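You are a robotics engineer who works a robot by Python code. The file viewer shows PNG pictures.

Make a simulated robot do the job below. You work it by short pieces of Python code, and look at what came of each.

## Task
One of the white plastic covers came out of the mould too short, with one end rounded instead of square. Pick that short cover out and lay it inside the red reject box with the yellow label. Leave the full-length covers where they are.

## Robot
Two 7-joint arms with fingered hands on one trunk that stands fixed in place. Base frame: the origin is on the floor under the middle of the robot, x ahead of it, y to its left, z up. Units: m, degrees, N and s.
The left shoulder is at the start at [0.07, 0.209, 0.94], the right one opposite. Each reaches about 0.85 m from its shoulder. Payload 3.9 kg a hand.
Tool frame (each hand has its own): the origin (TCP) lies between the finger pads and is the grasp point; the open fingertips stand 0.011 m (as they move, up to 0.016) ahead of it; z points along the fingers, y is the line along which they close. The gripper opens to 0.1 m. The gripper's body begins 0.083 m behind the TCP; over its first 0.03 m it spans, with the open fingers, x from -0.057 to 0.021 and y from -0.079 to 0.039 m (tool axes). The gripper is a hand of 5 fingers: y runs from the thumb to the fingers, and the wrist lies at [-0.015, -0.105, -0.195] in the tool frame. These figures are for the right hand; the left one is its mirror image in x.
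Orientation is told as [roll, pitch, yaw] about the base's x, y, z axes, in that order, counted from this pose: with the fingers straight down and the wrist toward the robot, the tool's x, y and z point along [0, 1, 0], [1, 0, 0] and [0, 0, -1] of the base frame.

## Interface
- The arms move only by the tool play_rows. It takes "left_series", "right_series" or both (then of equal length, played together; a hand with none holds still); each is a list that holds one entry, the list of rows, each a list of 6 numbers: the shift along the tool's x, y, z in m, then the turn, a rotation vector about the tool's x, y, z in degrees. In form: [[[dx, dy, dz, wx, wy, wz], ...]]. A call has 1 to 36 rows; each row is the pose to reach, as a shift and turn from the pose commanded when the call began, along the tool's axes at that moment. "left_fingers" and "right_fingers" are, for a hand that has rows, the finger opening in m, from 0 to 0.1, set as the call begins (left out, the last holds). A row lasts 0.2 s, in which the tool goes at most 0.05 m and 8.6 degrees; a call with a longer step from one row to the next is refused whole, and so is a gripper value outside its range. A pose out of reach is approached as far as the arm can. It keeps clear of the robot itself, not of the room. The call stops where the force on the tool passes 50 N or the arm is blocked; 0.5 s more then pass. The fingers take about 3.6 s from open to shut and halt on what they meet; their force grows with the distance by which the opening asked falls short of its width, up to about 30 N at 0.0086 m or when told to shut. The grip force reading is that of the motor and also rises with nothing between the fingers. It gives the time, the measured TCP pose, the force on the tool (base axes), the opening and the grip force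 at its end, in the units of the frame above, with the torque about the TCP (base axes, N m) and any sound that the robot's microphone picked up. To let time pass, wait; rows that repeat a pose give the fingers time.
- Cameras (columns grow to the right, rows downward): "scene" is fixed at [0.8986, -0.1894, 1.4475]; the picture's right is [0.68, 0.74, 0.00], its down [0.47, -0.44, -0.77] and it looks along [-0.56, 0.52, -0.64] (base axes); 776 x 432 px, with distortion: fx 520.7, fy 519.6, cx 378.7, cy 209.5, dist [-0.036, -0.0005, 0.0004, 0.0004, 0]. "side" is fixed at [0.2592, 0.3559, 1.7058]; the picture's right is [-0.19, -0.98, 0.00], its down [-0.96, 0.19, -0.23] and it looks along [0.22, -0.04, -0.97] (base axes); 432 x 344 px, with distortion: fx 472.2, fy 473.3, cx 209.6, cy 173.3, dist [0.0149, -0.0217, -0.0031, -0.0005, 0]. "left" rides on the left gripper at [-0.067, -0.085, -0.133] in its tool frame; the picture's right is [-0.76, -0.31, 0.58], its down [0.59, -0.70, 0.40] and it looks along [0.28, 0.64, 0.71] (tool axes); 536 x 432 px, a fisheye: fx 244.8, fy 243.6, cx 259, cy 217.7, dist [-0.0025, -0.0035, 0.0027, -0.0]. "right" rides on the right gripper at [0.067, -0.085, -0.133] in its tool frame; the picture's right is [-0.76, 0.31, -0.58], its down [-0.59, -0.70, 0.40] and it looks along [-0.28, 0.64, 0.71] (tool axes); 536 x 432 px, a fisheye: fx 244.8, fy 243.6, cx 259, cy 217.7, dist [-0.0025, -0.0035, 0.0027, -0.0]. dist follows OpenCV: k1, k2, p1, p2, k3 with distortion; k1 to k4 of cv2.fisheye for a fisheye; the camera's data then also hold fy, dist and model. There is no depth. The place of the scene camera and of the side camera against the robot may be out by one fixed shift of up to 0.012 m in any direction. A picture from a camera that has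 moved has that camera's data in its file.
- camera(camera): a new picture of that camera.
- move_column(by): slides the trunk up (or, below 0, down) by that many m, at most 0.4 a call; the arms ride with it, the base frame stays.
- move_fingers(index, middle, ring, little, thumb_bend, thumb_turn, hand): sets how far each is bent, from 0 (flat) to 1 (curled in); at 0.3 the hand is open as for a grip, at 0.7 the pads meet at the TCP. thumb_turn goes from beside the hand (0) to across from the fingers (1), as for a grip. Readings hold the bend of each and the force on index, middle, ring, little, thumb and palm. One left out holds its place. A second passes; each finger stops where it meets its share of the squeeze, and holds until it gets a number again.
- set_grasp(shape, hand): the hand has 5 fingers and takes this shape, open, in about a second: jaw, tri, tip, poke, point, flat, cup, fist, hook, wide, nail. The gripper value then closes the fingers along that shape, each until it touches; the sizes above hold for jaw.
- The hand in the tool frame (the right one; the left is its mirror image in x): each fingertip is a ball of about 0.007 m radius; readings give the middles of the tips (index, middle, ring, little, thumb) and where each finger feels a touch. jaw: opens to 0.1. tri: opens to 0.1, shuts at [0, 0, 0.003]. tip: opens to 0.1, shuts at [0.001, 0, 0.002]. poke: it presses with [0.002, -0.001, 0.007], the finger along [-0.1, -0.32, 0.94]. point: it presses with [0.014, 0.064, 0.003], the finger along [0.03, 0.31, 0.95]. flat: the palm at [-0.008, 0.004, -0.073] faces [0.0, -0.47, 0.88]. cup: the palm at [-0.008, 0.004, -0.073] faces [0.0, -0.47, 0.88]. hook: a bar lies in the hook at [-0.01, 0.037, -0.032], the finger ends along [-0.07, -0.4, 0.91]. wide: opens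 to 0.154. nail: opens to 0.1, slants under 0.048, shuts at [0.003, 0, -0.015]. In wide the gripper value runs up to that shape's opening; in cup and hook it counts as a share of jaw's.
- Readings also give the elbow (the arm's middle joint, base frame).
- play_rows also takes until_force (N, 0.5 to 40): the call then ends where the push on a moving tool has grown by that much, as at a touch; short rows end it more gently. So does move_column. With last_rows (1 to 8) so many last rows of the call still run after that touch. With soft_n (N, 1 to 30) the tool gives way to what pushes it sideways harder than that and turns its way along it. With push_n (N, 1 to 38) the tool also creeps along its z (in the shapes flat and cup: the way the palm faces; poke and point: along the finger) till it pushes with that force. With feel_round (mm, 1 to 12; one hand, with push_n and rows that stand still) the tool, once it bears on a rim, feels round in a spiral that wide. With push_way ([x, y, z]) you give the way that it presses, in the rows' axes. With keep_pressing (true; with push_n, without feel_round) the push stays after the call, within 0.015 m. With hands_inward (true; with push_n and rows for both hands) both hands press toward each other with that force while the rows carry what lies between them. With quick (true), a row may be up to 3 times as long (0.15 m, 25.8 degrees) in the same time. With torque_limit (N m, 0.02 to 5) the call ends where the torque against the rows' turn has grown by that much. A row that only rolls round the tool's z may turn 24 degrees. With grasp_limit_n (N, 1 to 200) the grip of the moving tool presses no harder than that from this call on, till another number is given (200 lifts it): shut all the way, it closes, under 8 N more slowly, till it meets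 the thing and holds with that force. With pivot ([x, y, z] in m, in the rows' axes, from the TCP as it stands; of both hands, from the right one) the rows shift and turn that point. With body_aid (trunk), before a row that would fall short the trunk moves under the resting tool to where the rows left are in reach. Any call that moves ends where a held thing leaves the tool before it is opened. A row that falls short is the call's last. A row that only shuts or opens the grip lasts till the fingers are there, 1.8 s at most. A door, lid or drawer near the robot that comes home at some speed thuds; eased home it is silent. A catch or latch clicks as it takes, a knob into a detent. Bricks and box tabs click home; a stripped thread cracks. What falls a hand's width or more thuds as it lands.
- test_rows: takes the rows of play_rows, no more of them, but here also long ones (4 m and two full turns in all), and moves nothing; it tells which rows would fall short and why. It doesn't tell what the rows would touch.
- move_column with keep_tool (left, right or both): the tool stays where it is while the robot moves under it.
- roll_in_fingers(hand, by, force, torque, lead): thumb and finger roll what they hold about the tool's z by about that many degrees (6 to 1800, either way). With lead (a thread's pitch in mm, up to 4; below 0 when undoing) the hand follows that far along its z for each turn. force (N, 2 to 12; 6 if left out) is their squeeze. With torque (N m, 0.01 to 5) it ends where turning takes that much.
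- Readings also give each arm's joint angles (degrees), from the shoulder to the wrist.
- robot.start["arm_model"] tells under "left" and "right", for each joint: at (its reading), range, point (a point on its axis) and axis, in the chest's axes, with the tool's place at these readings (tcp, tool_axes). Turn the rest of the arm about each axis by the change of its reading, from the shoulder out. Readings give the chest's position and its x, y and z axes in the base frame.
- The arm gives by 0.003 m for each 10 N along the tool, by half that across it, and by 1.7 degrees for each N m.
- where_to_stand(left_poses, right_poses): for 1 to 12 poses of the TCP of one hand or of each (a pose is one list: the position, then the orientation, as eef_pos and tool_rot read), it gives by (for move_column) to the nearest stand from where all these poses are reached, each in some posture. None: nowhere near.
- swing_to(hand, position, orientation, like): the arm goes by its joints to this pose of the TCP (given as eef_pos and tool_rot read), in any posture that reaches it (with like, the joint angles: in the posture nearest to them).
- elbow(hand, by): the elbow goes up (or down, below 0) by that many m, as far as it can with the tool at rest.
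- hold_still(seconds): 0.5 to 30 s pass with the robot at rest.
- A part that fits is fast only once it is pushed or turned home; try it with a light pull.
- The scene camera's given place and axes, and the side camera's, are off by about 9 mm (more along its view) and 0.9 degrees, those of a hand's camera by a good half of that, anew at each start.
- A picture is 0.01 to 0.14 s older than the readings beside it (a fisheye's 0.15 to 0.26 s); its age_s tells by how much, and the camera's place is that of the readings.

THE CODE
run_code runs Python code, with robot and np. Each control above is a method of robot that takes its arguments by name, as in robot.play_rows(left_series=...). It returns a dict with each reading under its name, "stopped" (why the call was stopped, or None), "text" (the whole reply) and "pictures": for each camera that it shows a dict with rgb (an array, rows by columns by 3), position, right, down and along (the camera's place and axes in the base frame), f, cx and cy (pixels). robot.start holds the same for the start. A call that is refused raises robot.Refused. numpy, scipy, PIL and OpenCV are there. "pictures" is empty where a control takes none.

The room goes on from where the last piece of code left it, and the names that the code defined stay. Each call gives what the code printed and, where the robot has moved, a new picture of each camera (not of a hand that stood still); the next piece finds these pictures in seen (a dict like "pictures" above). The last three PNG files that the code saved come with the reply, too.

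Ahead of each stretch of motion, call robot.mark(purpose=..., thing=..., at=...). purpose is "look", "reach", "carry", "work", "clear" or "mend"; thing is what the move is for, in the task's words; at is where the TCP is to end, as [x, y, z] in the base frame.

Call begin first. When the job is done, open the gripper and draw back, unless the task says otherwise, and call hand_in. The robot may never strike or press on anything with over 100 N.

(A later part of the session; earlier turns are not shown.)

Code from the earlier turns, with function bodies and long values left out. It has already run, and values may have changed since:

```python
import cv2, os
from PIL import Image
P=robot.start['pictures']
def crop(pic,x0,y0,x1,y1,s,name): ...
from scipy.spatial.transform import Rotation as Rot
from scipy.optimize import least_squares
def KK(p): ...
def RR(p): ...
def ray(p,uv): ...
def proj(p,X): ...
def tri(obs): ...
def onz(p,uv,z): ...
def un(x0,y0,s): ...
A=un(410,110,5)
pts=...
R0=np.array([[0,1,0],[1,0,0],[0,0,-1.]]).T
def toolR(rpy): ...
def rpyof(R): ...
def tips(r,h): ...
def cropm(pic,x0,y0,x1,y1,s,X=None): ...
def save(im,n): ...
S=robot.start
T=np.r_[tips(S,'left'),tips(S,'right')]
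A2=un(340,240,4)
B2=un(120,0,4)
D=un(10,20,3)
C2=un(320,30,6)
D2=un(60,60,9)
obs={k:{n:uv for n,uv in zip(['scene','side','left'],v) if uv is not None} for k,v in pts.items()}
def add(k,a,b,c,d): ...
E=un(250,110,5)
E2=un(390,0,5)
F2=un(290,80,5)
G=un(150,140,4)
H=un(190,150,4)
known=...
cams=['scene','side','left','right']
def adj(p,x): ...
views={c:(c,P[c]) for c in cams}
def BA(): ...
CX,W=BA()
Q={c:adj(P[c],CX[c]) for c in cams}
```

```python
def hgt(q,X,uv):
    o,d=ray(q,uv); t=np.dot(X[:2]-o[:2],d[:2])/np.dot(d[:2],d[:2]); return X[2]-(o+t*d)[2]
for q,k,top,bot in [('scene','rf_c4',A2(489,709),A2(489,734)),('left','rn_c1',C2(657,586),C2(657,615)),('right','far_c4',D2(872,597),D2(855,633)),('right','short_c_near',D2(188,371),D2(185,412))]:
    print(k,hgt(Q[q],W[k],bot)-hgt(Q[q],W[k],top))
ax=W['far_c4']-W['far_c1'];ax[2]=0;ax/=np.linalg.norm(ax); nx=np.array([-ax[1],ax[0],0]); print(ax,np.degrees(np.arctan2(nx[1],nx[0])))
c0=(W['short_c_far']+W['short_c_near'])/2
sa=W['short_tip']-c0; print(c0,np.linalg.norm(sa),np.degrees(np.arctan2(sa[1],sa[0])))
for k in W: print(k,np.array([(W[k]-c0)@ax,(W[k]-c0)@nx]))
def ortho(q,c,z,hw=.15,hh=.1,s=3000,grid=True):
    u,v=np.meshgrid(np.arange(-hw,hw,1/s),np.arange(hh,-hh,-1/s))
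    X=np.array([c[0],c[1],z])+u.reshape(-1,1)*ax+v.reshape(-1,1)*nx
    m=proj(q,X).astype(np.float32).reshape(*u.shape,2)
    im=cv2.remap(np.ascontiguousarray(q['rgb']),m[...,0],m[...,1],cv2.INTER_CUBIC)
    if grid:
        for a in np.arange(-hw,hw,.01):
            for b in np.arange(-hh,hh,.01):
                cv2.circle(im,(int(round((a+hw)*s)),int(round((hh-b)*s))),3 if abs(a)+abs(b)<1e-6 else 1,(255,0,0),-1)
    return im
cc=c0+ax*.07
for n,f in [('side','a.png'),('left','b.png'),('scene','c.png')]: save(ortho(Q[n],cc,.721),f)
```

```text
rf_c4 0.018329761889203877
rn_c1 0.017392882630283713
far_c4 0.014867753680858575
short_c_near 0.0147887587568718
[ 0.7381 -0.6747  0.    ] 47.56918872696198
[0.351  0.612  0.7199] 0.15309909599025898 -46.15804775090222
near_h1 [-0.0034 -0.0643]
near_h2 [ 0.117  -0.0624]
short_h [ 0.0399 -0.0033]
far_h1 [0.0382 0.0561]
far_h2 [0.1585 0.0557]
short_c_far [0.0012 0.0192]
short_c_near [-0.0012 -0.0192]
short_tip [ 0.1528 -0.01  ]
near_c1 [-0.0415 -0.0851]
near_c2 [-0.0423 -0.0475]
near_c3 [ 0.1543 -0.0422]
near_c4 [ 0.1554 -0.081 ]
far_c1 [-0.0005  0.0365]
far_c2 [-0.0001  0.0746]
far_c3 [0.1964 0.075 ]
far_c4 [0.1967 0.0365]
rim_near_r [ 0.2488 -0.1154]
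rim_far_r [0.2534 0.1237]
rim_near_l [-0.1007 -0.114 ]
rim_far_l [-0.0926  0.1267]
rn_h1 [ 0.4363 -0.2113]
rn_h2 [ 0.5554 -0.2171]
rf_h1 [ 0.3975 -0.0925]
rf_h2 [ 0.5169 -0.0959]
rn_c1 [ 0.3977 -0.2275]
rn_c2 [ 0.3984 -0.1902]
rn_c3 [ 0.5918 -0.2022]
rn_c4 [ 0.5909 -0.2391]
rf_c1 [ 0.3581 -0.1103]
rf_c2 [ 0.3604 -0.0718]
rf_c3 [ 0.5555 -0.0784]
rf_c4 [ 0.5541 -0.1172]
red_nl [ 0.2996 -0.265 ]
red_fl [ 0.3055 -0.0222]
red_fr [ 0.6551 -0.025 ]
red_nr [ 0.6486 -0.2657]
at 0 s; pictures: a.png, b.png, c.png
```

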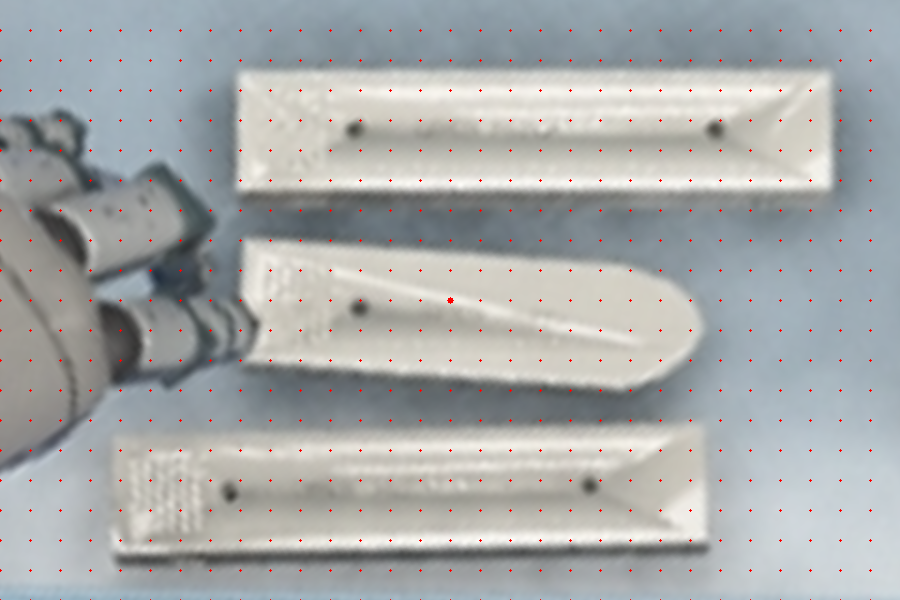

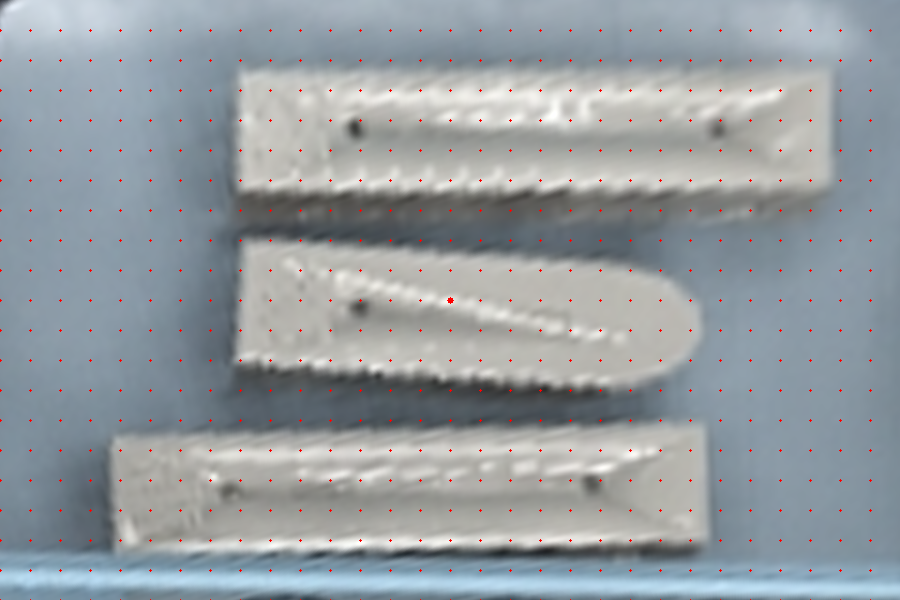

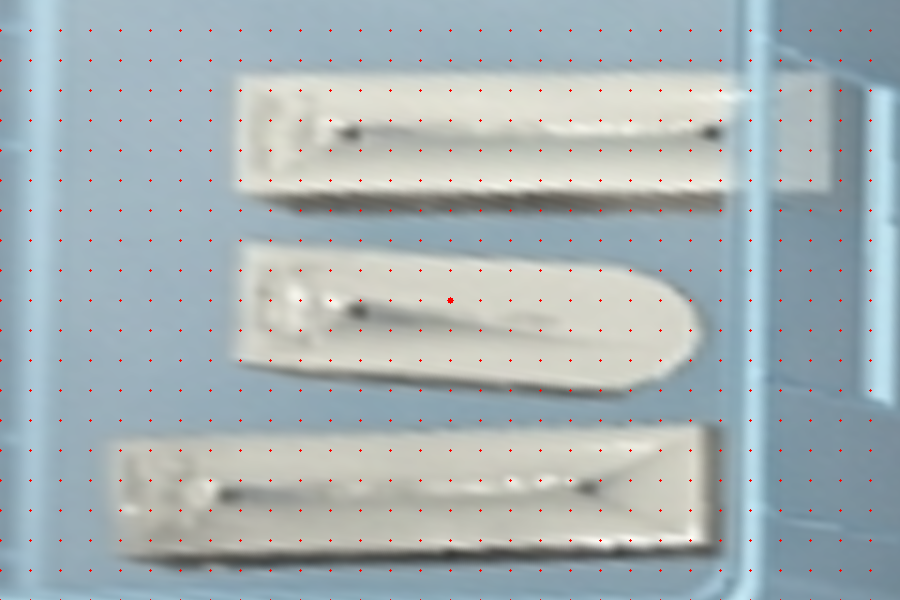

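```python
gp=cc-ax*.008-nx*.004; gp[2]=.721
pl=c0+ax*.46-nx*.154; pl[2]=.702
print(gp,pl)
for h in ['left','right']:
    try: print(h,robot.where_to_stand(**{h+'_poses':[[*map(float,gp),0,0,43.6],[*map(float,pl),0,0,45]]})['text'])
    except Exception as e: print(h,e)
def rel(p0,R0_,p,R): return [*map(float,R0_.T@(np.array(p)-p0)),*map(float,Rot.from_matrix(R0_.T@R).as_rotvec(degrees=True))]
pL=np.array(S['left_eef_pos']);RL=toolR(S['left_tool_rot'])
up=np.array([0,0,1.])
rows=[rel(pL,RL,p,toolR([0,0,y])) for p,y in [(gp+up*.14,43.6),(gp,43.6),(gp+up*.14,43.6),(pl+up*.16,45),(pl,45)]]
print(robot.test_rows(left_series=[rows])['text'])
pR=np.array(S['right_eef_pos']);RRt=toolR(S['right_tool_rot'])
rr=[rel(pR,RRt,[.40,-.19,1.0],toolR([0,0,20]))]*5
print(robot.test_rows(left_series=[rows],right_series=[rr])['text'])
```

```text
[0.3941 0.5672 0.721 ] [0.5866 0.188  0.702 ]
left by: 0.1
right by: None
left hand would fall short: row 4, 5 (row 4: the arm would meet the robot's body; short by 0.231 m and 1.0 degrees; the last pose is in reach with the trunk moved by 0.05 m; with body_aid the robot looks for a place from which the rows are in reach)
left fingertips at the last pose, as now bent (base frame): [[0.63, 0.223, 0.702], [0.62, 0.237, 0.698], [0.608, 0.249, 0.702], [0.595, 0.257, 0.723], [0.546, 0.147, 0.699]]
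left hand would fall short: row 4, 5 (row 4: the arm would meet the robot's body; short by 0.228 m and 1.0 degrees; the last pose is in reach with the trunk moved by 0.05 m; with body_aid the robot looks for a place from which the rows are in reach)
right hand would fall short: row 1, 2, 3, 4, 5 (row 1: joint 1, 7 at its end (1 is at the shoulder); short by 0.032 m and 2.0 degrees; another posture of the arm reaches the last pose; with body_aid the robot looks for a place from which the rows are in reach)
left fingertips at the last pose, as now bent (base frame): [[0.63, 0.223, 0.702], [0.62, 0.237, 0.698], [0.608, 0.249, 0.702], [0.595, 0.257, 0.723], [0.546, 0.147, 0.699]]
right fingertips at the last pose, as now bent (base frame): [[0.449, -0.165, 0.999], [0.457, -0.18, 0.995], [0.463, -0.196, 0.999], [0.464, -0.212, 1.02], [0.345, -0.209, 0.996]]
at 0 s; pictures: scene, side
```

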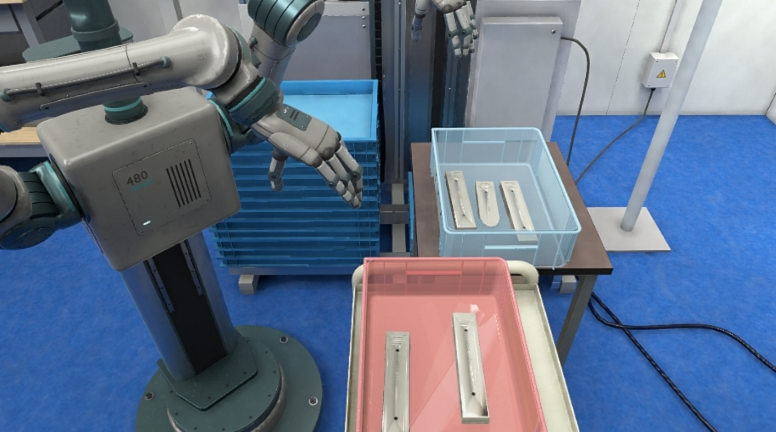

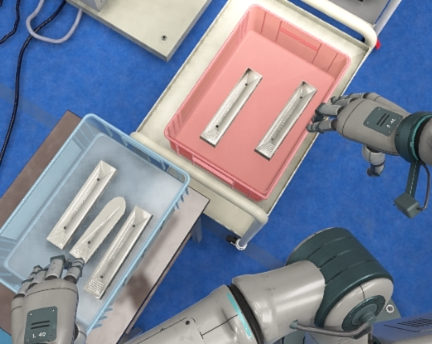

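```python
for p,y in [([.42,-.19,.95],0),([.40,-.22,.93],0),([.45,-.2,.98],10),([.45,-.22,1.0],0),([.42,-.2,.93],20)]:
    print(p,y,robot.test_rows(right_series=[[rel(pR,RRt,p,toolR([0,0,y]))]])['text'].split('\n')[0])
AM=S['arm_model']
def fk(h,q,chest):
    m=AM[h]; R=np.eye(3); t=np.zeros(3); ps=[]
    for i in range(7):
        p=np.array(m['point'][i]); a=np.array(m['axis'][i]); ps.append(R@p+t+chest)
        Ri=Rot.from_rotvec(a/np.linalg.norm(a)*np.radians(q[i]-m['at'][i])).as_matrix()
        t=R@(p-Ri@p)+t; R=R@Ri
    return R@np.array(m['tcp'])+t+chest,R@np.array(m['tool_axes']).T,np.array(ps)
def ik(h,p,Rt,q0,chest):
    lo,hi=np.array(AM[h]['range']).T
    def f(q):
        a,b,_=fk(h,q,chest); return np.r_[(a-p)*100,Rot.from_matrix(Rt.T@b).as_rotvec()*20,(q-q0)*.001]
    s=least_squares(f,np.clip(q0,lo+.1,hi-.1),bounds=(lo,hi)); return s.x,np.linalg.norm(s.fun[:6])
ch=np.array(S['chest position']); q=np.array(S['left_joint angles'])
way=[(pL,0),(gp+up*.14,43.6),(gp,43.6),(gp+up*.14,43.6),(pl+up*.16,45),(pl,45)]
for (a,ya),(b,yb) in zip(way,way[1:]):
    for t in np.linspace(0,1,10)[1:]:
        q,e=ik('left',a+(b-a)*t,toolR([0,0,ya+(yb-ya)*t]),q,ch)
    print(b,q.round(),round(e,3),fk('left',q,ch)[2][[3,5,6]].round(3).tolist())
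```

```text
[0.42, -0.19, 0.95] 0 every row is in reach
[0.4, -0.22, 0.93] 0 every row is in reach
[0.45, -0.2, 0.98] 10 every row is in reach
[0.45, -0.22, 1.0] 0 every row is in reach
[0.42, -0.2, 0.93] 20 every row is in reach
[0.3941 0.5672 0.861 ] [  87.   -9. -111.  113.  -99.  110.   89.] 0.0 [[0.36, 0.194, 0.935], [0.308, 0.506, 1.056], [0.332, 0.528, 1.012]]
[0.3941 0.5672 0.721 ] [ 71. -13. -99. 117. -74.  98.  94.] 0.0 [[0.344, 0.176, 0.852], [0.308, 0.506, 0.916], [0.332, 0.528, 0.872]]
[0.3941 0.5672 0.861 ] [  87.   -9. -111.  113.  -99.  110.   89.] 0.0 [[0.36, 0.193, 0.937], [0.308, 0.506, 1.056], [0.332, 0.528, 1.012]]
[0.5866 0.188  0.862 ] [  76.  -23. -147.   68. -118.  146.  137.] 8.854 [[0.34, 0.112, 0.899], [0.601, 0.202, 1.094], [0.612, 0.216, 1.042]]
[0.5866 0.188  0.702 ] [  55.  -23. -147.   73.  -92.  122.  156.] 9.866 [[0.308, 0.112, 0.807], [0.608, 0.22, 0.92], [0.618, 0.232, 0.867]]
at 0 s; pictures: scene, side
```

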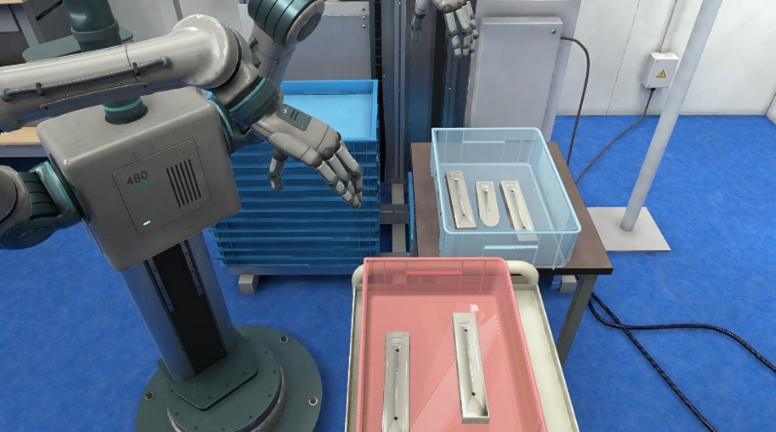

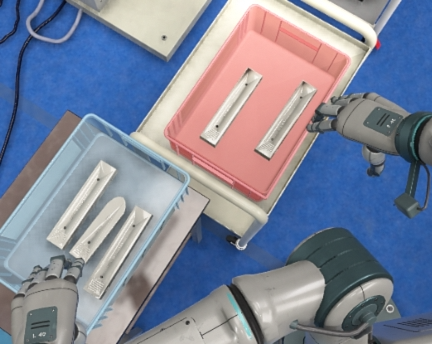

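```python
import time
rng=np.random.default_rng(0)
lo,hi=np.array(AM['left']['range']).T
_m=AM['left'];_P=np.array(_m['point']);_A=np.array(_m['axis']);_A/=np.linalg.norm(_A,axis=1)[:,None];_at=np.array(_m['at'])
_K=[np.array([[0,-a[2],a[1]],[a[2],0,-a[0]],[-a[1],a[0],0]]) for a in _A];_K2=[k@k for k in _K]
def fkj(q,chest):
    R=np.eye(3);t=np.zeros(3);ps=[];as_=[]
    d=np.radians(q-_at)
    for i in range(7):
        ps.append(R@_P[i]+t+chest);as_.append(R@_A[i])
        Ri=np.eye(3)+np.sin(d[i])*_K[i]+(1-np.cos(d[i]))*_K2[i]
        t=R@(_P[i]-Ri@_P[i])+t;R=R@Ri
    p=R@np.array(_m['tcp'])+t+chest;ps=np.array(ps);as_=np.array(as_)
    return p,R@np.array(_m['tool_axes']).T,ps,np.r_[np.cross(as_,p-ps).T,as_.T*.3]
def ik2(p,Rt,q,chest,n=60,k=3):
    q=q.copy()
    for it in range(n):
        a,b,ps,J=fkj(q,chest); e=np.r_[p-a,cv2.Rodrigues(Rt@b.T)[0].ravel()*.3]
        g=(np.exp(-(q-lo)/12)-np.exp(-(hi-q)/12))*(k if it<n-5 else 0)
        for _ in range(3):
            Ji=J.T@np.linalg.inv(J@J.T+1e-5*np.eye(6))
            dq=np.degrees(Ji@e)+(np.eye(7)-Ji@J)@g
            bad=((q<=lo)&(dq<0))|((q>=hi)&(dq>0))
            if not bad.any(): break
            J[:,bad]=0; g[bad]=0
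        dq*=min(1,15/max(1e-9,np.abs(dq).max())); q=np.clip(q+dq,lo,hi)
    return q,np.linalg.norm(e),ps
t0=time.time()
for name,p,ys in [('grasp',gp,[43.6,-136.4]),('place',pl,[45,0,-45,-135]),('over',pl+up*.14,[45])]:
  for y in ys:
    for dz in [0,.1,.2]:
        sol={}
        for i in range(16):
            q,e,ps=ik2(p,toolR([0,0,y]),rng.uniform(lo,hi),ch+up*dz,k=10)
            if e<1e-3:
                key=(q[2]>0,q[4]>0,q[5]>0); mg=np.minimum(q-lo,hi-q).min()
                if key not in sol or mg>sol[key][0]: sol[key]=(mg,q.round(),ps[3].round(2))
        print(name,y,dz)
        for v in sol.values(): print('    ',round(v[0]),v[1],v[2])
print(time.time()-t0)
```

```text
grasp 43.6 0
     26 [ 41. 121. 118. 117. -99. -50.  77.] [-0.    0.47  1.05]
     23 [  31.  124.  124.  117.   59.   44. -124.] [0.01 0.46 1.07]
     12 [ 158.   20.  -48.  117.  114.   -9. -114.] [0.19 0.33 1.18]
     3 [163. 138.  47. 117.  -2. 111. 169.] [0.03 0.42 0.74]
grasp 43.6 0.1
     14 [  -1.   14. -133.  112. -138. -101.   33.] [0.08 0.3  0.77]
     25 [111.   2. -55. 112. -61.  49.  69.] [0.34 0.25 1.13]
     32 [  92.  112.   68.  112.   31.   57. -132.] [-0.01  0.49  1.03]
     0 [ -35.  147.  139.  112.  164.  -19. -160.] [0.22 0.38 1.22]
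     32 [  42.  111.  105.  112. -120.  -44.   90.] [0.03 0.49 1.1 ]
grasp 43.6 0.2
     26 [144.  64. -27. 102.   6.  28. -48.] [0.16 0.47 1.22]
     26 [  66.   99.   72.  102. -138.  -40.  100.] [0.05 0.5  1.14]
     14 [  -1.    5. -131.  102. -150.  -81.   19.] [0.08 0.26 0.86]
     5 [ 106.   17.  -40.  102.  159.  -42. -110.] [0.34 0.31 1.19]
     42 [ 39.  98.  97. 102.  20.  38. -95.] [0.07 0.5  1.15]
     19 [  11.   -4. -121.  102.  -24.   82.  138.] [0.14 0.22 0.86]
grasp -136.4 0
     29 [ 128.   60.   12.   53.   13. -135. -115.] [0.21 0.46 1.01]
     36 [ 129.   50.   -7.   53.   26. -128. -127.] [0.23 0.43 1.03]
     34 [129.  54.  -1.  53. 107. 130. -37.] [0.22 0.44 1.03]
     31 [129.  58.   8.  53.  97. 133. -35.] [0.21 0.45 1.02]
grasp -136.4 0.1
     22 [  72.   69.   92.   45.  -17. -142. -105.] [0.2  0.47 1.  ]
     3 [  79.   20.  -80.   45. -161.  147.  -85.] [0.32 0.34 0.99]
     43 [107.  57.  16.  45. 110. 120. -32.] [0.24 0.45 1.06]
     32 [ 108.   48.   -4.   45.   29. -116. -140.] [0.26 0.43 1.07]
     36 [108.  50.  -1.  45. 128. 116. -36.] [0.26 0.43 1.07]
grasp -136.4 0.2
     8 [ 68.  44.  25.  10. 125. 127. -46.] [0.26 0.4  1.04]
     9 [  69.   42.   -5.   11.   63. -126. -139.] [0.26 0.4  1.04]
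     10 [  60.   36. -101.   12. -114.  140.  -61.] [0.26 0.4  1.04]
place 45 0
     36 [131.  20.  30. 102. -76. -68. 136.] [0.29 0.3  1.1 ]
     42 [ 108.   40.   62.  102.   34.   98. -100.] [0.3  0.38 1.  ]
place 45 0.1
     48 [  80.   41.   80.   96.   12.  102. -103.] [0.3  0.38 0.99]
     37 [  56.   40.  110.   96. -115. -115.  134.] [0.27 0.37 0.91]
     36 [  55.   40.  111.   96.  -12.  115. -123.] [0.27 0.37 0.91]
place 45 0.2
     36 [  51.   35.  104.   85. -128.  -99.  131.] [0.27 0.35 0.99]
     55 [ 80.  32.  62.  85.  21.  83. -85.] [0.32 0.34 1.08]
     36 [  45.   34.  111.   85.  -14.  101. -114.] [0.26 0.35 0.97]
place 0 0
     7 [ -59.  130. -134.  109. -101.  -55.   85.] [0.25 0.42 1.03]
     35 [ 115.   53.   53.  109. -101.  -59.   84.] [0.25 0.43 1.01]
     35 [ 133.   39.   30.  109.   59.   41. -113.] [0.26 0.38 1.08]
place 0 0.1
     41 [  77.   56.   82.  103.   26.   63. -131.] [0.25 0.43 1.  ]
     7 [ 126.  -16.  -10.  103.  151.  -20. -126.] [0.31 0.14 1.18]
     0 [ -66.  140. -145.  103. -120.  -41.  101.] [0.29 0.38 1.11]
     0 [ -66.  140. -145.  103.   39.   41. -100.] [0.29 0.38 1.11]
     41 [  68.   56.   94.  103. -120.  -67.   80.] [0.24 0.43 0.97]
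place 0 0.2
     28 [  46.   48.  107.   92. -136.  -59.   75.] [0.23 0.41 1.  ]
     52 [  70.   49.   76.   92.   19.   51. -119.] [0.27 0.41 1.06]
     16 [109.  -7.  -5.  92. -13.  23.   9.] [0.35 0.18 1.21]
     23 [109.   0.   1.  92.  -2.  23. -10.] [0.35 0.21 1.21]
place -45 0
     27 [ 138.   13.   -0.   97. -137.   32.   73.] [0.28 0.27 1.13]
     47 [121.  52.  42.  97. -50. -36. -11.] [0.25 0.42 1.02]
     5 [ -61.  127. -135.   97.  -53.  -37.   -9.] [0.25 0.43 1.02]
     6 [ -60.  127. -136.   97.  109.   37.  151.] [0.25 0.43 1.02]
     31 [129.  44.  29.  97. 132.  28. 141.] [0.25 0.4  1.06]
place -45 0.1
     35 [ 123.   19.    6.   92. -129.   22.   61.] [0.32 0.3  1.16]
     31 [112.  44.  34.  92. 130.  19. 141.] [0.28 0.4  1.1 ]
     35 [ 56.  56. 112.  92. -85. -55.  -1.] [0.23 0.43 0.95]
     0 [  32.  -23. -147.   92. -140. -118.  -30.] [0.24 0.11 0.82]
     26 [ 122.    3.   -7.   92. -107.   38.   46.] [0.33 0.23 1.17]
     41 [ 123.   18.    6.   92.   65.  -23. -109.] [0.32 0.3  1.16]
     24 [ 122.    1.   -9.   92.   95.  -39. -115.] [0.33 0.22 1.17]
place -45 0.2
     64 [ 79.  48.  65.  80. -67. -23. -20.] [0.28 0.41 1.09]
     35 [ 103.   25.   18.   80. -129.   16.   55.] [0.33 0.32 1.17]
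     51 [ 102.   28.   20.   80.   50.  -14. -112.] [0.33 0.33 1.17]
     29 [ 43.  48. 117.  80.  65.  47. 143.] [0.23 0.4  1.  ]
place -135 0
     41 [ 101.   22.   48.   43.   16. -117.  -87.] [0.35 0.3  0.97]
     41 [102.  21.  44.  43. 121. 117.  14.] [0.35 0.29 0.98]
     31 [  84.   27.   95.   43.  -13. -133.  -67.] [0.34 0.31 0.92]
     6 [  97.  -16.  -60.   43. -158.  144.  -32.] [0.35 0.15 0.96]
place -135 0.1
     13 [  85.  -10.  -57.   30.  126. -129. -106.] [0.36 0.19 1.  ]
     28 [  75.   20.   96.   30.  -24. -124.  -82.] [0.34 0.28 0.97]
     28 [  92.    5.    5.   30.   55. -112. -107.] [0.36 0.23 1.02]
     11 [  75.  -12.  -94.   30. -122.  144.  -29.] [0.35 0.18 0.97]
     28 [ 70.  19. 113.  30.  50. 130.   8.] [0.34 0.28 0.96]
     7 [  68.   -9. -123.   30. -146. -157.  -78.] [0.34 0.19 0.95]
place -135 0.2
over 45 0
     44 [ 125.   39.   62.  100.   45.  107. -114.] [0.27 0.37 1.07]
     31 [ 103.   44.   89.  100.  -71. -128.  141.] [0.29 0.39 0.99]
     6 [ -54.  141. -119.  100.  -67. -106.  134.] [0.27 0.37 1.07]
over 45 0.1
     42 [120.  37.  52. 102.  46.  93. -98.] [0.29 0.36 1.15]
     4 [ -60.  143. -126.  102.   45.   94.  -99.] [0.29 0.37 1.15]
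     4 [ -60.  143. -126.  102.  -79.  -94.  138.] [0.29 0.37 1.15]
over 45 0.2
     35 [  59.   41.  112.   99. -108. -121.  136.] [0.28 0.38 1.03]
     45 [  76.   43.   91.   99.    6.  111. -113.] [0.29 0.39 1.09]
     31 [  55.   40.  116.   99.  -15.  123. -130.] [0.27 0.37 1.02]
3.169915199279785
at 0 s; pictures: none, as the robot has not moved
```

```python
for dz in [.1,.15,.2,.24]:
    way=[(pL+up*dz,0),(gp+up*.14,43.6),(gp,43.6),(gp+up*.13,43.6),(pl+up*.14,45),(pl,45),(pl+up*.15,45)]
    rows=[rel(pL,RL,p-up*dz,toolR([0,0,y])) for p,y in way[1:]]
    print(dz,robot.test_rows(left_series=[rows])['text'].split('\n')[0])
    q=np.array(S['left_joint angles'])
    for (a,ya),(b,yb) in zip(way,way[1:]):
        for t in np.linspace(0,1,12)[1:]:
            q,e,ps=ik2(a+(b-a)*t,toolR([0,0,ya+(yb-ya)*t]),q,ch+up*dz,n=10,k=3)
        print('   ',b,q.round(),round(e,3),ps[[3,5]].round(3).tolist())
```

```text
0.1 left hand would fall short: row 4, 5, 6 (row 4: the arm would meet the robot's body; short by 0.328 m and 1.0 degrees; the last pose is in reach with the trunk moved by 0.1 m; with body_aid the robot looks for a place from which the rows are in reach)
    [0.3941 0.5672 0.861 ] [  75.  -11. -103.  117.  -82.  102.   92.] 0.0 [[0.351, 0.18, 0.974], [0.308, 0.506, 1.056]]
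    [0.3941 0.5672 0.721 ] [ 59. -14. -92. 112. -56.  88.  99.] 0.0 [[0.318, 0.168, 0.896], [0.308, 0.506, 0.916]]
    [0.3941 0.5672 0.851 ] [  68.  -10. -106.  117.  -78.  107.   94.] 0.0 [[0.34, 0.187, 0.939], [0.308, 0.506, 1.046]]
    [0.5866 0.188  0.842 ] [  59.  -23. -147.   73.  -93.  116.  159.] 0.118 [[0.317, 0.112, 0.924], [0.608, 0.22, 1.058]]
    [0.5866 0.188  0.702 ] [  42.  -23. -147.   74.  -74.   93.  172.] 0.109 [[0.271, 0.112, 0.857], [0.587, 0.223, 0.902]]
    [0.5866 0.188  0.852 ] [  61.  -23. -147.   73.  -94.  118.  158.] 0.118 [[0.32, 0.112, 0.93], [0.608, 0.219, 1.07]]
0.15 left hand would fall short: row 4, 5, 6 (row 4: the arm would meet the other arm; short by 0.33 m and 1.0 degrees; the last pose is in reach with the trunk moved by 0.05 m; with body_aid the robot looks for a place from which the rows are in reach)
    [0.3941 0.5672 0.861 ] [ 73. -13. -96. 117. -73.  94.  93.] 0.0 [[0.347, 0.173, 1.012], [0.308, 0.506, 1.056]]
    [0.3941 0.5672 0.721 ] [ 62. -14. -83. 108. -50.  77.  97.] 0.0 [[0.323, 0.17, 0.954], [0.308, 0.506, 0.916]]
    [0.3941 0.5672 0.851 ] [ 75. -14. -93. 116. -72.  91.  92.] 0.0 [[0.349, 0.171, 1.02], [0.308, 0.506, 1.046]]
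    [0.5866 0.188  0.842 ] [  53.  -23. -147.   73.  -86.  108.  165.] 0.117 [[0.303, 0.112, 0.949], [0.607, 0.219, 1.05]]
    [0.5866 0.188  0.702 ] [  36.  -23. -147.   76.  -67.   86.  172.] 0.104 [[0.249, 0.112, 0.885], [0.565, 0.23, 0.905]]
    [0.5866 0.188  0.852 ] [  55.  -23. -147.   73.  -87.  109.  164.] 0.118 [[0.306, 0.112, 0.954], [0.608, 0.219, 1.062]]
0.2 left hand would fall short: row 4, 5 (row 4: the arm would meet the other arm; short by 0.258 m and 1.0 degrees; another posture of the arm reaches the last pose; with body_aid the robot looks for a place from which the rows are in reach)
    [0.3941 0.5672 0.861 ] [ 73. -14. -88. 115. -65.  86.  93.] 0.0 [[0.344, 0.169, 1.056], [0.308, 0.506, 1.056]]
    [0.3941 0.5672 0.721 ] [ 66. -11. -73. 102. -44.  68.  92.] 0.0 [[0.329, 0.183, 1.014], [0.308, 0.506, 0.916]]
    [0.3941 0.5672 0.851 ] [ 85. -12. -78. 114. -66.  76.  88.] 0.0 [[0.356, 0.177, 1.109], [0.308, 0.506, 1.046]]
    [0.5866 0.188  0.842 ] [132. -12.   5.  99. 101.  33. -68.] 0.0 [[0.3, 0.149, 1.307], [0.502, 0.124, 1.037]]
    [0.5866 0.188  0.702 ] [107.  -6.   8.  85.  75.  39. -50.] 0.0 [[0.353, 0.174, 1.196], [0.502, 0.124, 0.897]]
    [0.5866 0.188  0.852 ] [130.   5.  17. 100.  79.  50. -69.] 0.0 [[0.309, 0.226, 1.305], [0.502, 0.124, 1.047]]
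0.24 left hand would fall short: row 4 (row 4: the arm would meet the other arm; short by 0.283 m and 1.0 degrees; another posture of the arm reaches the last pose; with body_aid the robot looks for a place from which the rows are in reach)
    [0.3941 0.5672 0.861 ] [ 73. -13. -82. 112. -59.  79.  92.] 0.0 [[0.344, 0.171, 1.093], [0.308, 0.506, 1.056]]
    [0.3941 0.5672 0.721 ] [ 66.  -8. -66.  96. -39.  61.  88.] 0.0 [[0.331, 0.198, 1.055], [0.308, 0.506, 0.916]]
    [0.3941 0.5672 0.851 ] [ 88.  -9. -69. 112. -60.  68.  83.] 0.0 [[0.359, 0.191, 1.159], [0.308, 0.506, 1.046]]
    [0.5866 0.188  0.842 ] [125. -16.   2.  96. 100.  29. -61.] 0.0 [[0.314, 0.131, 1.318], [0.502, 0.124, 1.037]]
    [0.5866 0.188  0.702 ] [ 99.  -7.   6.  78.  73.  39. -48.] 0.0 [[0.357, 0.171, 1.199], [0.502, 0.124, 0.897]]
    [0.5866 0.188  0.852 ] [124.   4.  16.  97.  75.  49. -64.] 0.0 [[0.325, 0.219, 1.319], [0.502, 0.124, 1.047]]
at 0 s; pictures: scene, side
```

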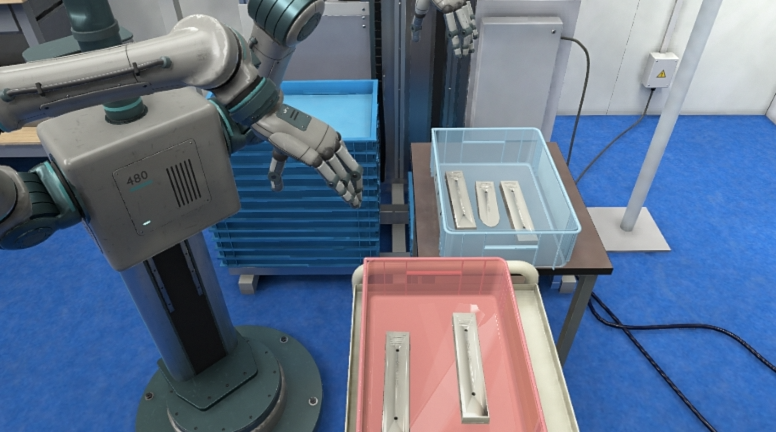

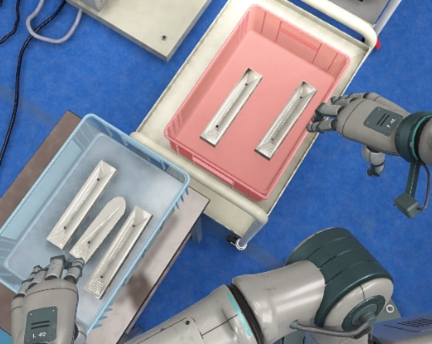

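```python
from scipy.spatial.transform import Slerp
from scipy.ndimage import gaussian_filter1d
cmd={'left':(pL,RL),'right':(pR,RRt)}
def path(h,way,v=.04,w=6.5,blend=.03):
    p0,R0_=cmd[h]
    Ps=np.array([p0]+[np.array(p,float) for p,_ in way]); Rs=Rot.from_matrix([R0_]+[toolR(r) for _,r in way])
    d=np.maximum(np.linalg.norm(np.diff(Ps,axis=0),axis=1)/v,np.degrees((Rs[:-1].inv()*Rs[1:]).magnitude())/w)+1e-6
    s=np.r_[0,np.cumsum(d)]; ss=np.linspace(0,s[-1],400)
    PP=np.c_[[np.interp(ss,s,Ps[:,i]) for i in range(3)]].T
    if len(way)>1:
        ext=np.r_[2*PP[0]-PP[:0:-1],PP,2*PP[-1]-PP[-2::-1]]
        PP=gaussian_filter1d(ext,blend/v/s[-1]*400,axis=0)[399:799]
    n=int(min(36,max(3,np.ceil(s[-1]*1.35))))
    t=(np.arange(n)+.5)/n; vel=np.sin(np.clip(np.minimum(t,1-t)/.3,0,1)*np.pi/2); u=np.clip(np.cumsum(vel)/vel.sum()*s[-1],0,s[-1])
    sl=Slerp(s,Rs)
    ps=np.c_[[np.interp(u,ss,PP[:,i]) for i in range(3)]].T
    return [rel(p0,R0_,p,sl(x).as_matrix()) for p,x in zip(ps,u)],ps
def show(r,h='left'):
    print('stopped',r['stopped'])
    for k in ['eef_pos','tool_rot','ft_force','ft_torque','finger_gap','finger_force','finger forces','fingertips','joint angles','elbow']: print(k,r.get(h+'_'+k))
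    print(r.get('chest position'))
def go(h,way,fingers=None,v=.04,w=6.5,blend=.03,**kw):
    rows,_=path(h,way,v,w,blend); a={h+'_series':[rows],**kw}
    if fingers is not None: a[h+'_fingers']=fingers
    r=robot.play_rows(**a)
    cmd[h]=(np.array(way[-1][0],float),toolR(way[-1][1]))
    if r['stopped'] or np.linalg.norm(cmd[h][0]-r[h+'_eef_pos'])>.004: cmd[h]=(np.array(r[h+'_eef_pos']),toolR(r[h+'_tool_rot']))
    return r
robot.mark(purpose='clear',thing='the way to the red reject box',at=[.45,-.2,.98])
r=go('right',[([.45,-.2,.98],[0,0,5])]); show(r,'right')
for dz in [0,.1,.15,.2,.24]:
    way=[(pL+up*dz,0),(gp+up*.14,43.6),(gp,43.6),(gp+up*.13,43.6),(pl+up*.14,45),(pl,45),(pl+up*.15,45)]
    rows=[rel(pL,RL,p-up*dz,toolR([0,0,y])) for p,y in way[1:]]
    print(dz,robot.test_rows(left_series=[rows])['text'].split('\n')[0])
```

```text
stopped None
eef_pos [0.4477, -0.1986, 0.9796]
tool_rot [0.0, 0.0, 5.0]
ft_force [0.0, -0.1, 0.0]
ft_torque [-0.02, -0.01, 0.04]
finger_gap 0.1002
finger_force 0.0
finger forces [0.0, 0.1, 0.0, 0.0, 0.0, 0.0]
fingertips [[0.0062, 0.055, -0.0004], [-0.0108, 0.0577, 0.0036], [-0.0283, 0.0569, -0.0003], [-0.0421, 0.0531, -0.0208], [0.0004, -0.0583, 0.0028]]
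joint angles [154.2, 67.4, 63.9, 121.1, 70.2, 98.4, -163.3]
elbow [0.1406, -0.4675, 1.059]
[0.0005, 0.0008, 0.9417]
0 left hand would fall short: row 4, 5, 6 (row 4: the arm would meet the robot's body; short by 0.233 m and 1.0 degrees; another posture of the arm reaches the last pose; with body_aid the robot looks for a place from which the rows are in reach)
0.1 left hand would fall short: row 4 (row 4: the arm would meet the robot's body; short by 0.328 m and 1.0 degrees; another posture of the arm reaches the last pose; with body_aid the robot looks for a place from which the rows are in reach)
0.15 left hand would fall short: row 4, 5, 6 (row 4: the arm would meet the robot's body; short by 0.174 m and 0.0 degrees; another posture of the arm reaches the last pose; with body_aid the robot looks for a place from which the rows are in reach)
0.2 left hand would fall short: row 4 (row 4: the arm would meet the robot's body; short by 0.197 m and 1.0 degrees; another posture of the arm reaches the last pose; with body_aid the robot looks for a place from which the rows are in reach)
0.24 left hand would fall short: row 4 (row 4: the arm would meet the robot's body; short by 0.246 m and 1.0 degrees; another posture of the arm reaches the last pose; with body_aid the robot looks for a place from which the rows are in reach)
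at 3 s; pictures: scene, right, side
```

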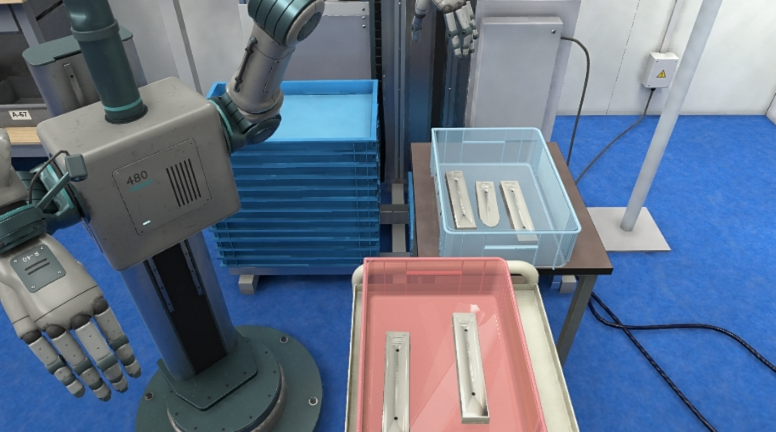

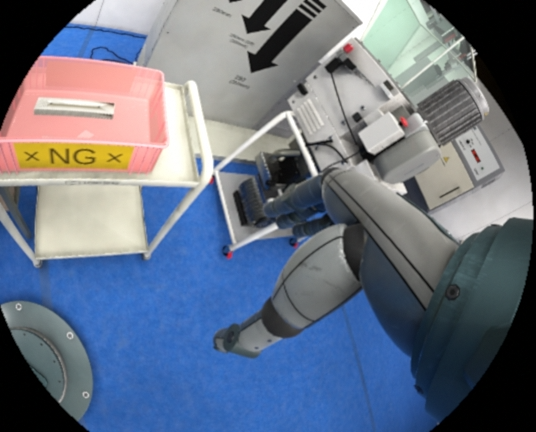

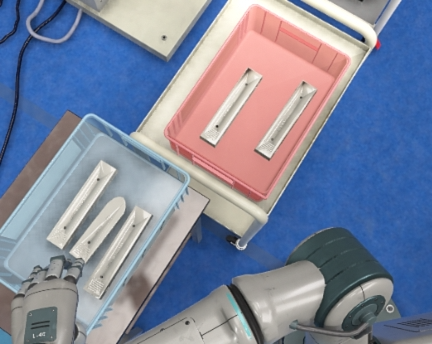

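```python
poses=[[*map(float,p),0,0,y] for p,y in [(gp+up*.14,43.6),(gp,43.6),(pl+up*.14,45),(pl,45)]]
print(robot.where_to_stand(left_poses=poses)['text'])
q0=np.array(S['left_joint angles'])
def family(p,Rt,q,chest,sgn,n=400):
    out=[];prev=None
    for i in range(n):
        for _ in range(3):
            a,b,ps,J=fkj(q,chest); e=np.r_[p-a,cv2.Rodrigues(Rt@b.T)[0].ravel()*.3]; q=q+np.degrees(np.linalg.pinv(J)@e)
        nv=np.linalg.svd(J)[2][-1]
        if prev is None: nv*=sgn*np.sign(nv[2])
        elif nv@prev<0: nv=-nv
        prev=nv; out.append((q.copy(),ps[3],np.minimum(q-lo,hi-q).min())); q=q+nv*2
    return out
FAM={}
for dz in [0,.1,.2]:
    q,e,_=ik2(gp+up*.16,toolR([0,0,43.6]),np.array([87,-9,-111,113,-99,110,89.]),ch+up*dz)
    FAM[dz]=family(gp+up*.16,toolR([0,0,43.6]),q,ch+up*dz,1,300)
    print(dz)
    for q,el,m in FAM[dz][::15]: print('  ',q.round(),el.round(2),round(m))
```

```text
by: 0.0
0
   [  87.   -7. -115.  112. -102.  115.   88.] [0.36 0.2  0.94] 16
   [ 103.  -12. -102.  112. -105.   95.   93.] [0.35 0.18 1.01] 11
   [ 121.  -14.  -89.  112. -110.   76.   98.] [0.32 0.17 1.09] 9
   [ 138.  -12.  -76.  112. -117.   58.  105.] [0.27 0.18 1.15] 11
   [ 153.   -7.  -65.  112. -130.   43.  116.] [0.21 0.2  1.19] 16
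   [ 164.   -0.  -57.  112. -147.   33.  132.] [0.16 0.23 1.21] 6
   [ 172.    5.  -52.  112. -168.   28.  150.] [0.13 0.26 1.22] -4
   [ 179.   10.  -49.  112. -190.   26.  168.] [0.1  0.28 1.22] -26
   [ 185.   16.  -46.  112. -213.   29.  185.] [0.07 0.31 1.21] -49
   [ 193.   24.  -43.  112. -236.   35.  199.] [0.04 0.34 1.2 ] -72
   [ 203.   34.  -40.  112. -258.   46.  207.] [0.   0.38 1.16] -94
   [ 215.   45.  -40.  112. -277.   61.  208.] [-0.02  0.43  1.11] -113
   [ 231.   56.  -44.  112. -294.   77.  204.] [-0.03  0.46  1.05] -130
   [ 249.   64.  -53.  112. -307.   90.  198.] [-0.02  0.48  0.99] -143
   [ 269.   69.  -67.  112. -318.  101.  191.] [-0.01  0.49  0.95] -154
   [ 291.   71.  -83.  112. -327.  109.  185.] [0.01 0.49 0.92] -163
   [ 312.   71.  -99.  112. -337.  117.  179.] [0.02 0.49 0.89] -173
   [ 332.   69. -114.  112. -347.  125.  170.] [0.04 0.49 0.87] -183
   [ 350.   64. -126.  112. -361.  135.  159.] [0.07 0.48 0.84] -197
   [ 364.   59. -134.  112. -378.  146.  145.] [0.1  0.47 0.81] -214
0.1
   [  73.  -10. -108.  117.  -84.  109.   92.] [0.35 0.19 0.96] 13
   [ 92. -13. -95. 117. -88.  90.  90.] [0.36 0.17 1.05] 10
   [111. -13. -81. 117. -91.  71.  90.] [0.34 0.17 1.14] 10
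   [129.  -8. -69. 117. -95.  52.  91.] [0.3  0.2  1.22] 15
   [ 146.    1.  -59.  117. -101.   33.   95.] [0.24 0.24 1.27] 24
   [ 159.    9.  -53.  117. -115.   17.  107.] [0.19 0.28 1.3 ] 11
   [ 165.   14.  -50.  117. -136.   11.  126.] [0.16 0.3  1.3 ] 5
   [ 168.   17.  -49.  117. -157.    8.  146.] [0.14 0.31 1.3 ] 2
   [ 171.   19.  -48.  117. -179.    8.  167.] [0.13 0.32 1.3 ] -15
   [ 173.   20.  -48.  117. -201.    8.  187.] [0.12 0.33 1.3 ] -37
   [ 176.   23.  -47.  117. -224.   10.  206.] [0.11 0.34 1.3 ] -60
   [ 181.   27.  -46.  117. -247.   15.  223.] [0.09 0.36 1.29] -83
   [ 191.   36.  -46.  117. -269.   27.  230.] [0.05 0.4  1.26] -105
   [ 207.   47.  -49.  117. -285.   43.  227.] [0.01 0.43 1.21] -121
   [ 225.   56.  -56.  117. -297.   58.  220.] [-0.02  0.46  1.15] -133
   [ 245.   61.  -68.  117. -308.   70.  213.] [-0.03  0.48  1.1 ] -144
   [ 267.   64.  -82.  117. -316.   81.  206.] [-0.03  0.48  1.05] -152
   [ 288.   64.  -97.  117. -325.   90.  199.] [-0.02  0.48  1.01] -161
   [ 309.   62. -111.  117. -335.   99.  190.] [-0.01  0.48  0.96] -171
   [ 328.   57. -122.  117. -347.  110.  179.] [0.01 0.46 0.92] -183
0.2
   [ 63. -13. -98. 116. -66.  96.  97.] [0.33 0.17 1.02] 10
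   [ 83. -13. -84. 116. -70.  82.  89.] [0.36 0.17 1.1 ] 10
   [103.  -9. -70. 116. -73.  65.  83.] [0.35 0.19 1.2 ] 14
   [121.  -0. -59. 116. -73.  47.  76.] [0.33 0.23 1.28] 23
   [137.  11. -51. 116. -69.  30.  65.] [0.27 0.29 1.33] 28
   [149.  21. -47. 116. -56.  17.  48.] [0.22 0.33 1.35] 21
   [155.  26. -46. 116. -38.  12.  26.] [0.2  0.36 1.36] 15
   [158.  29. -45. 116. -18.  10.   4.] [0.18 0.37 1.36] 12
   [161.  32. -45. 116.   2.   9. -18.] [0.17 0.38 1.36] 9
   [165.  35. -45. 116.  21.  10. -41.] [0.15 0.39 1.35] 5
   [169.  38. -45. 116.  39.  13. -64.] [0.13 0.41 1.35] 1
   [178.  45. -46. 116.  51.  21. -87.] [0.1  0.43 1.33] -8
   [ 194.   54.  -52.  116.   53.   33. -106.] [0.05 0.46 1.29] -24
   [ 215.   61.  -63.  116.   49.   44. -119.] [0.02 0.47 1.24] -45
   [ 236.   65.  -77.  116.   45.   54. -129.] [-0.01  0.48  1.2 ] -66
   [ 259.   66.  -93.  116.   39.   62. -137.] [-0.02  0.48  1.16] -89
   [ 281.   64. -108.  116.   33.   70. -146.] [-0.03  0.48  1.11] -111
   [ 302.   59. -121.  116.   26.   79. -156.] [-0.03  0.47  1.06] -132
   [ 321.   51. -131.  116.   15.   90. -168.] [-0.02  0.45  1.  ] -151
   [ 337.   41. -135.  116.    2.  100. -184.] [0.01 0.41 0.94] -167
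at 3 s; pictures: scene, side
```

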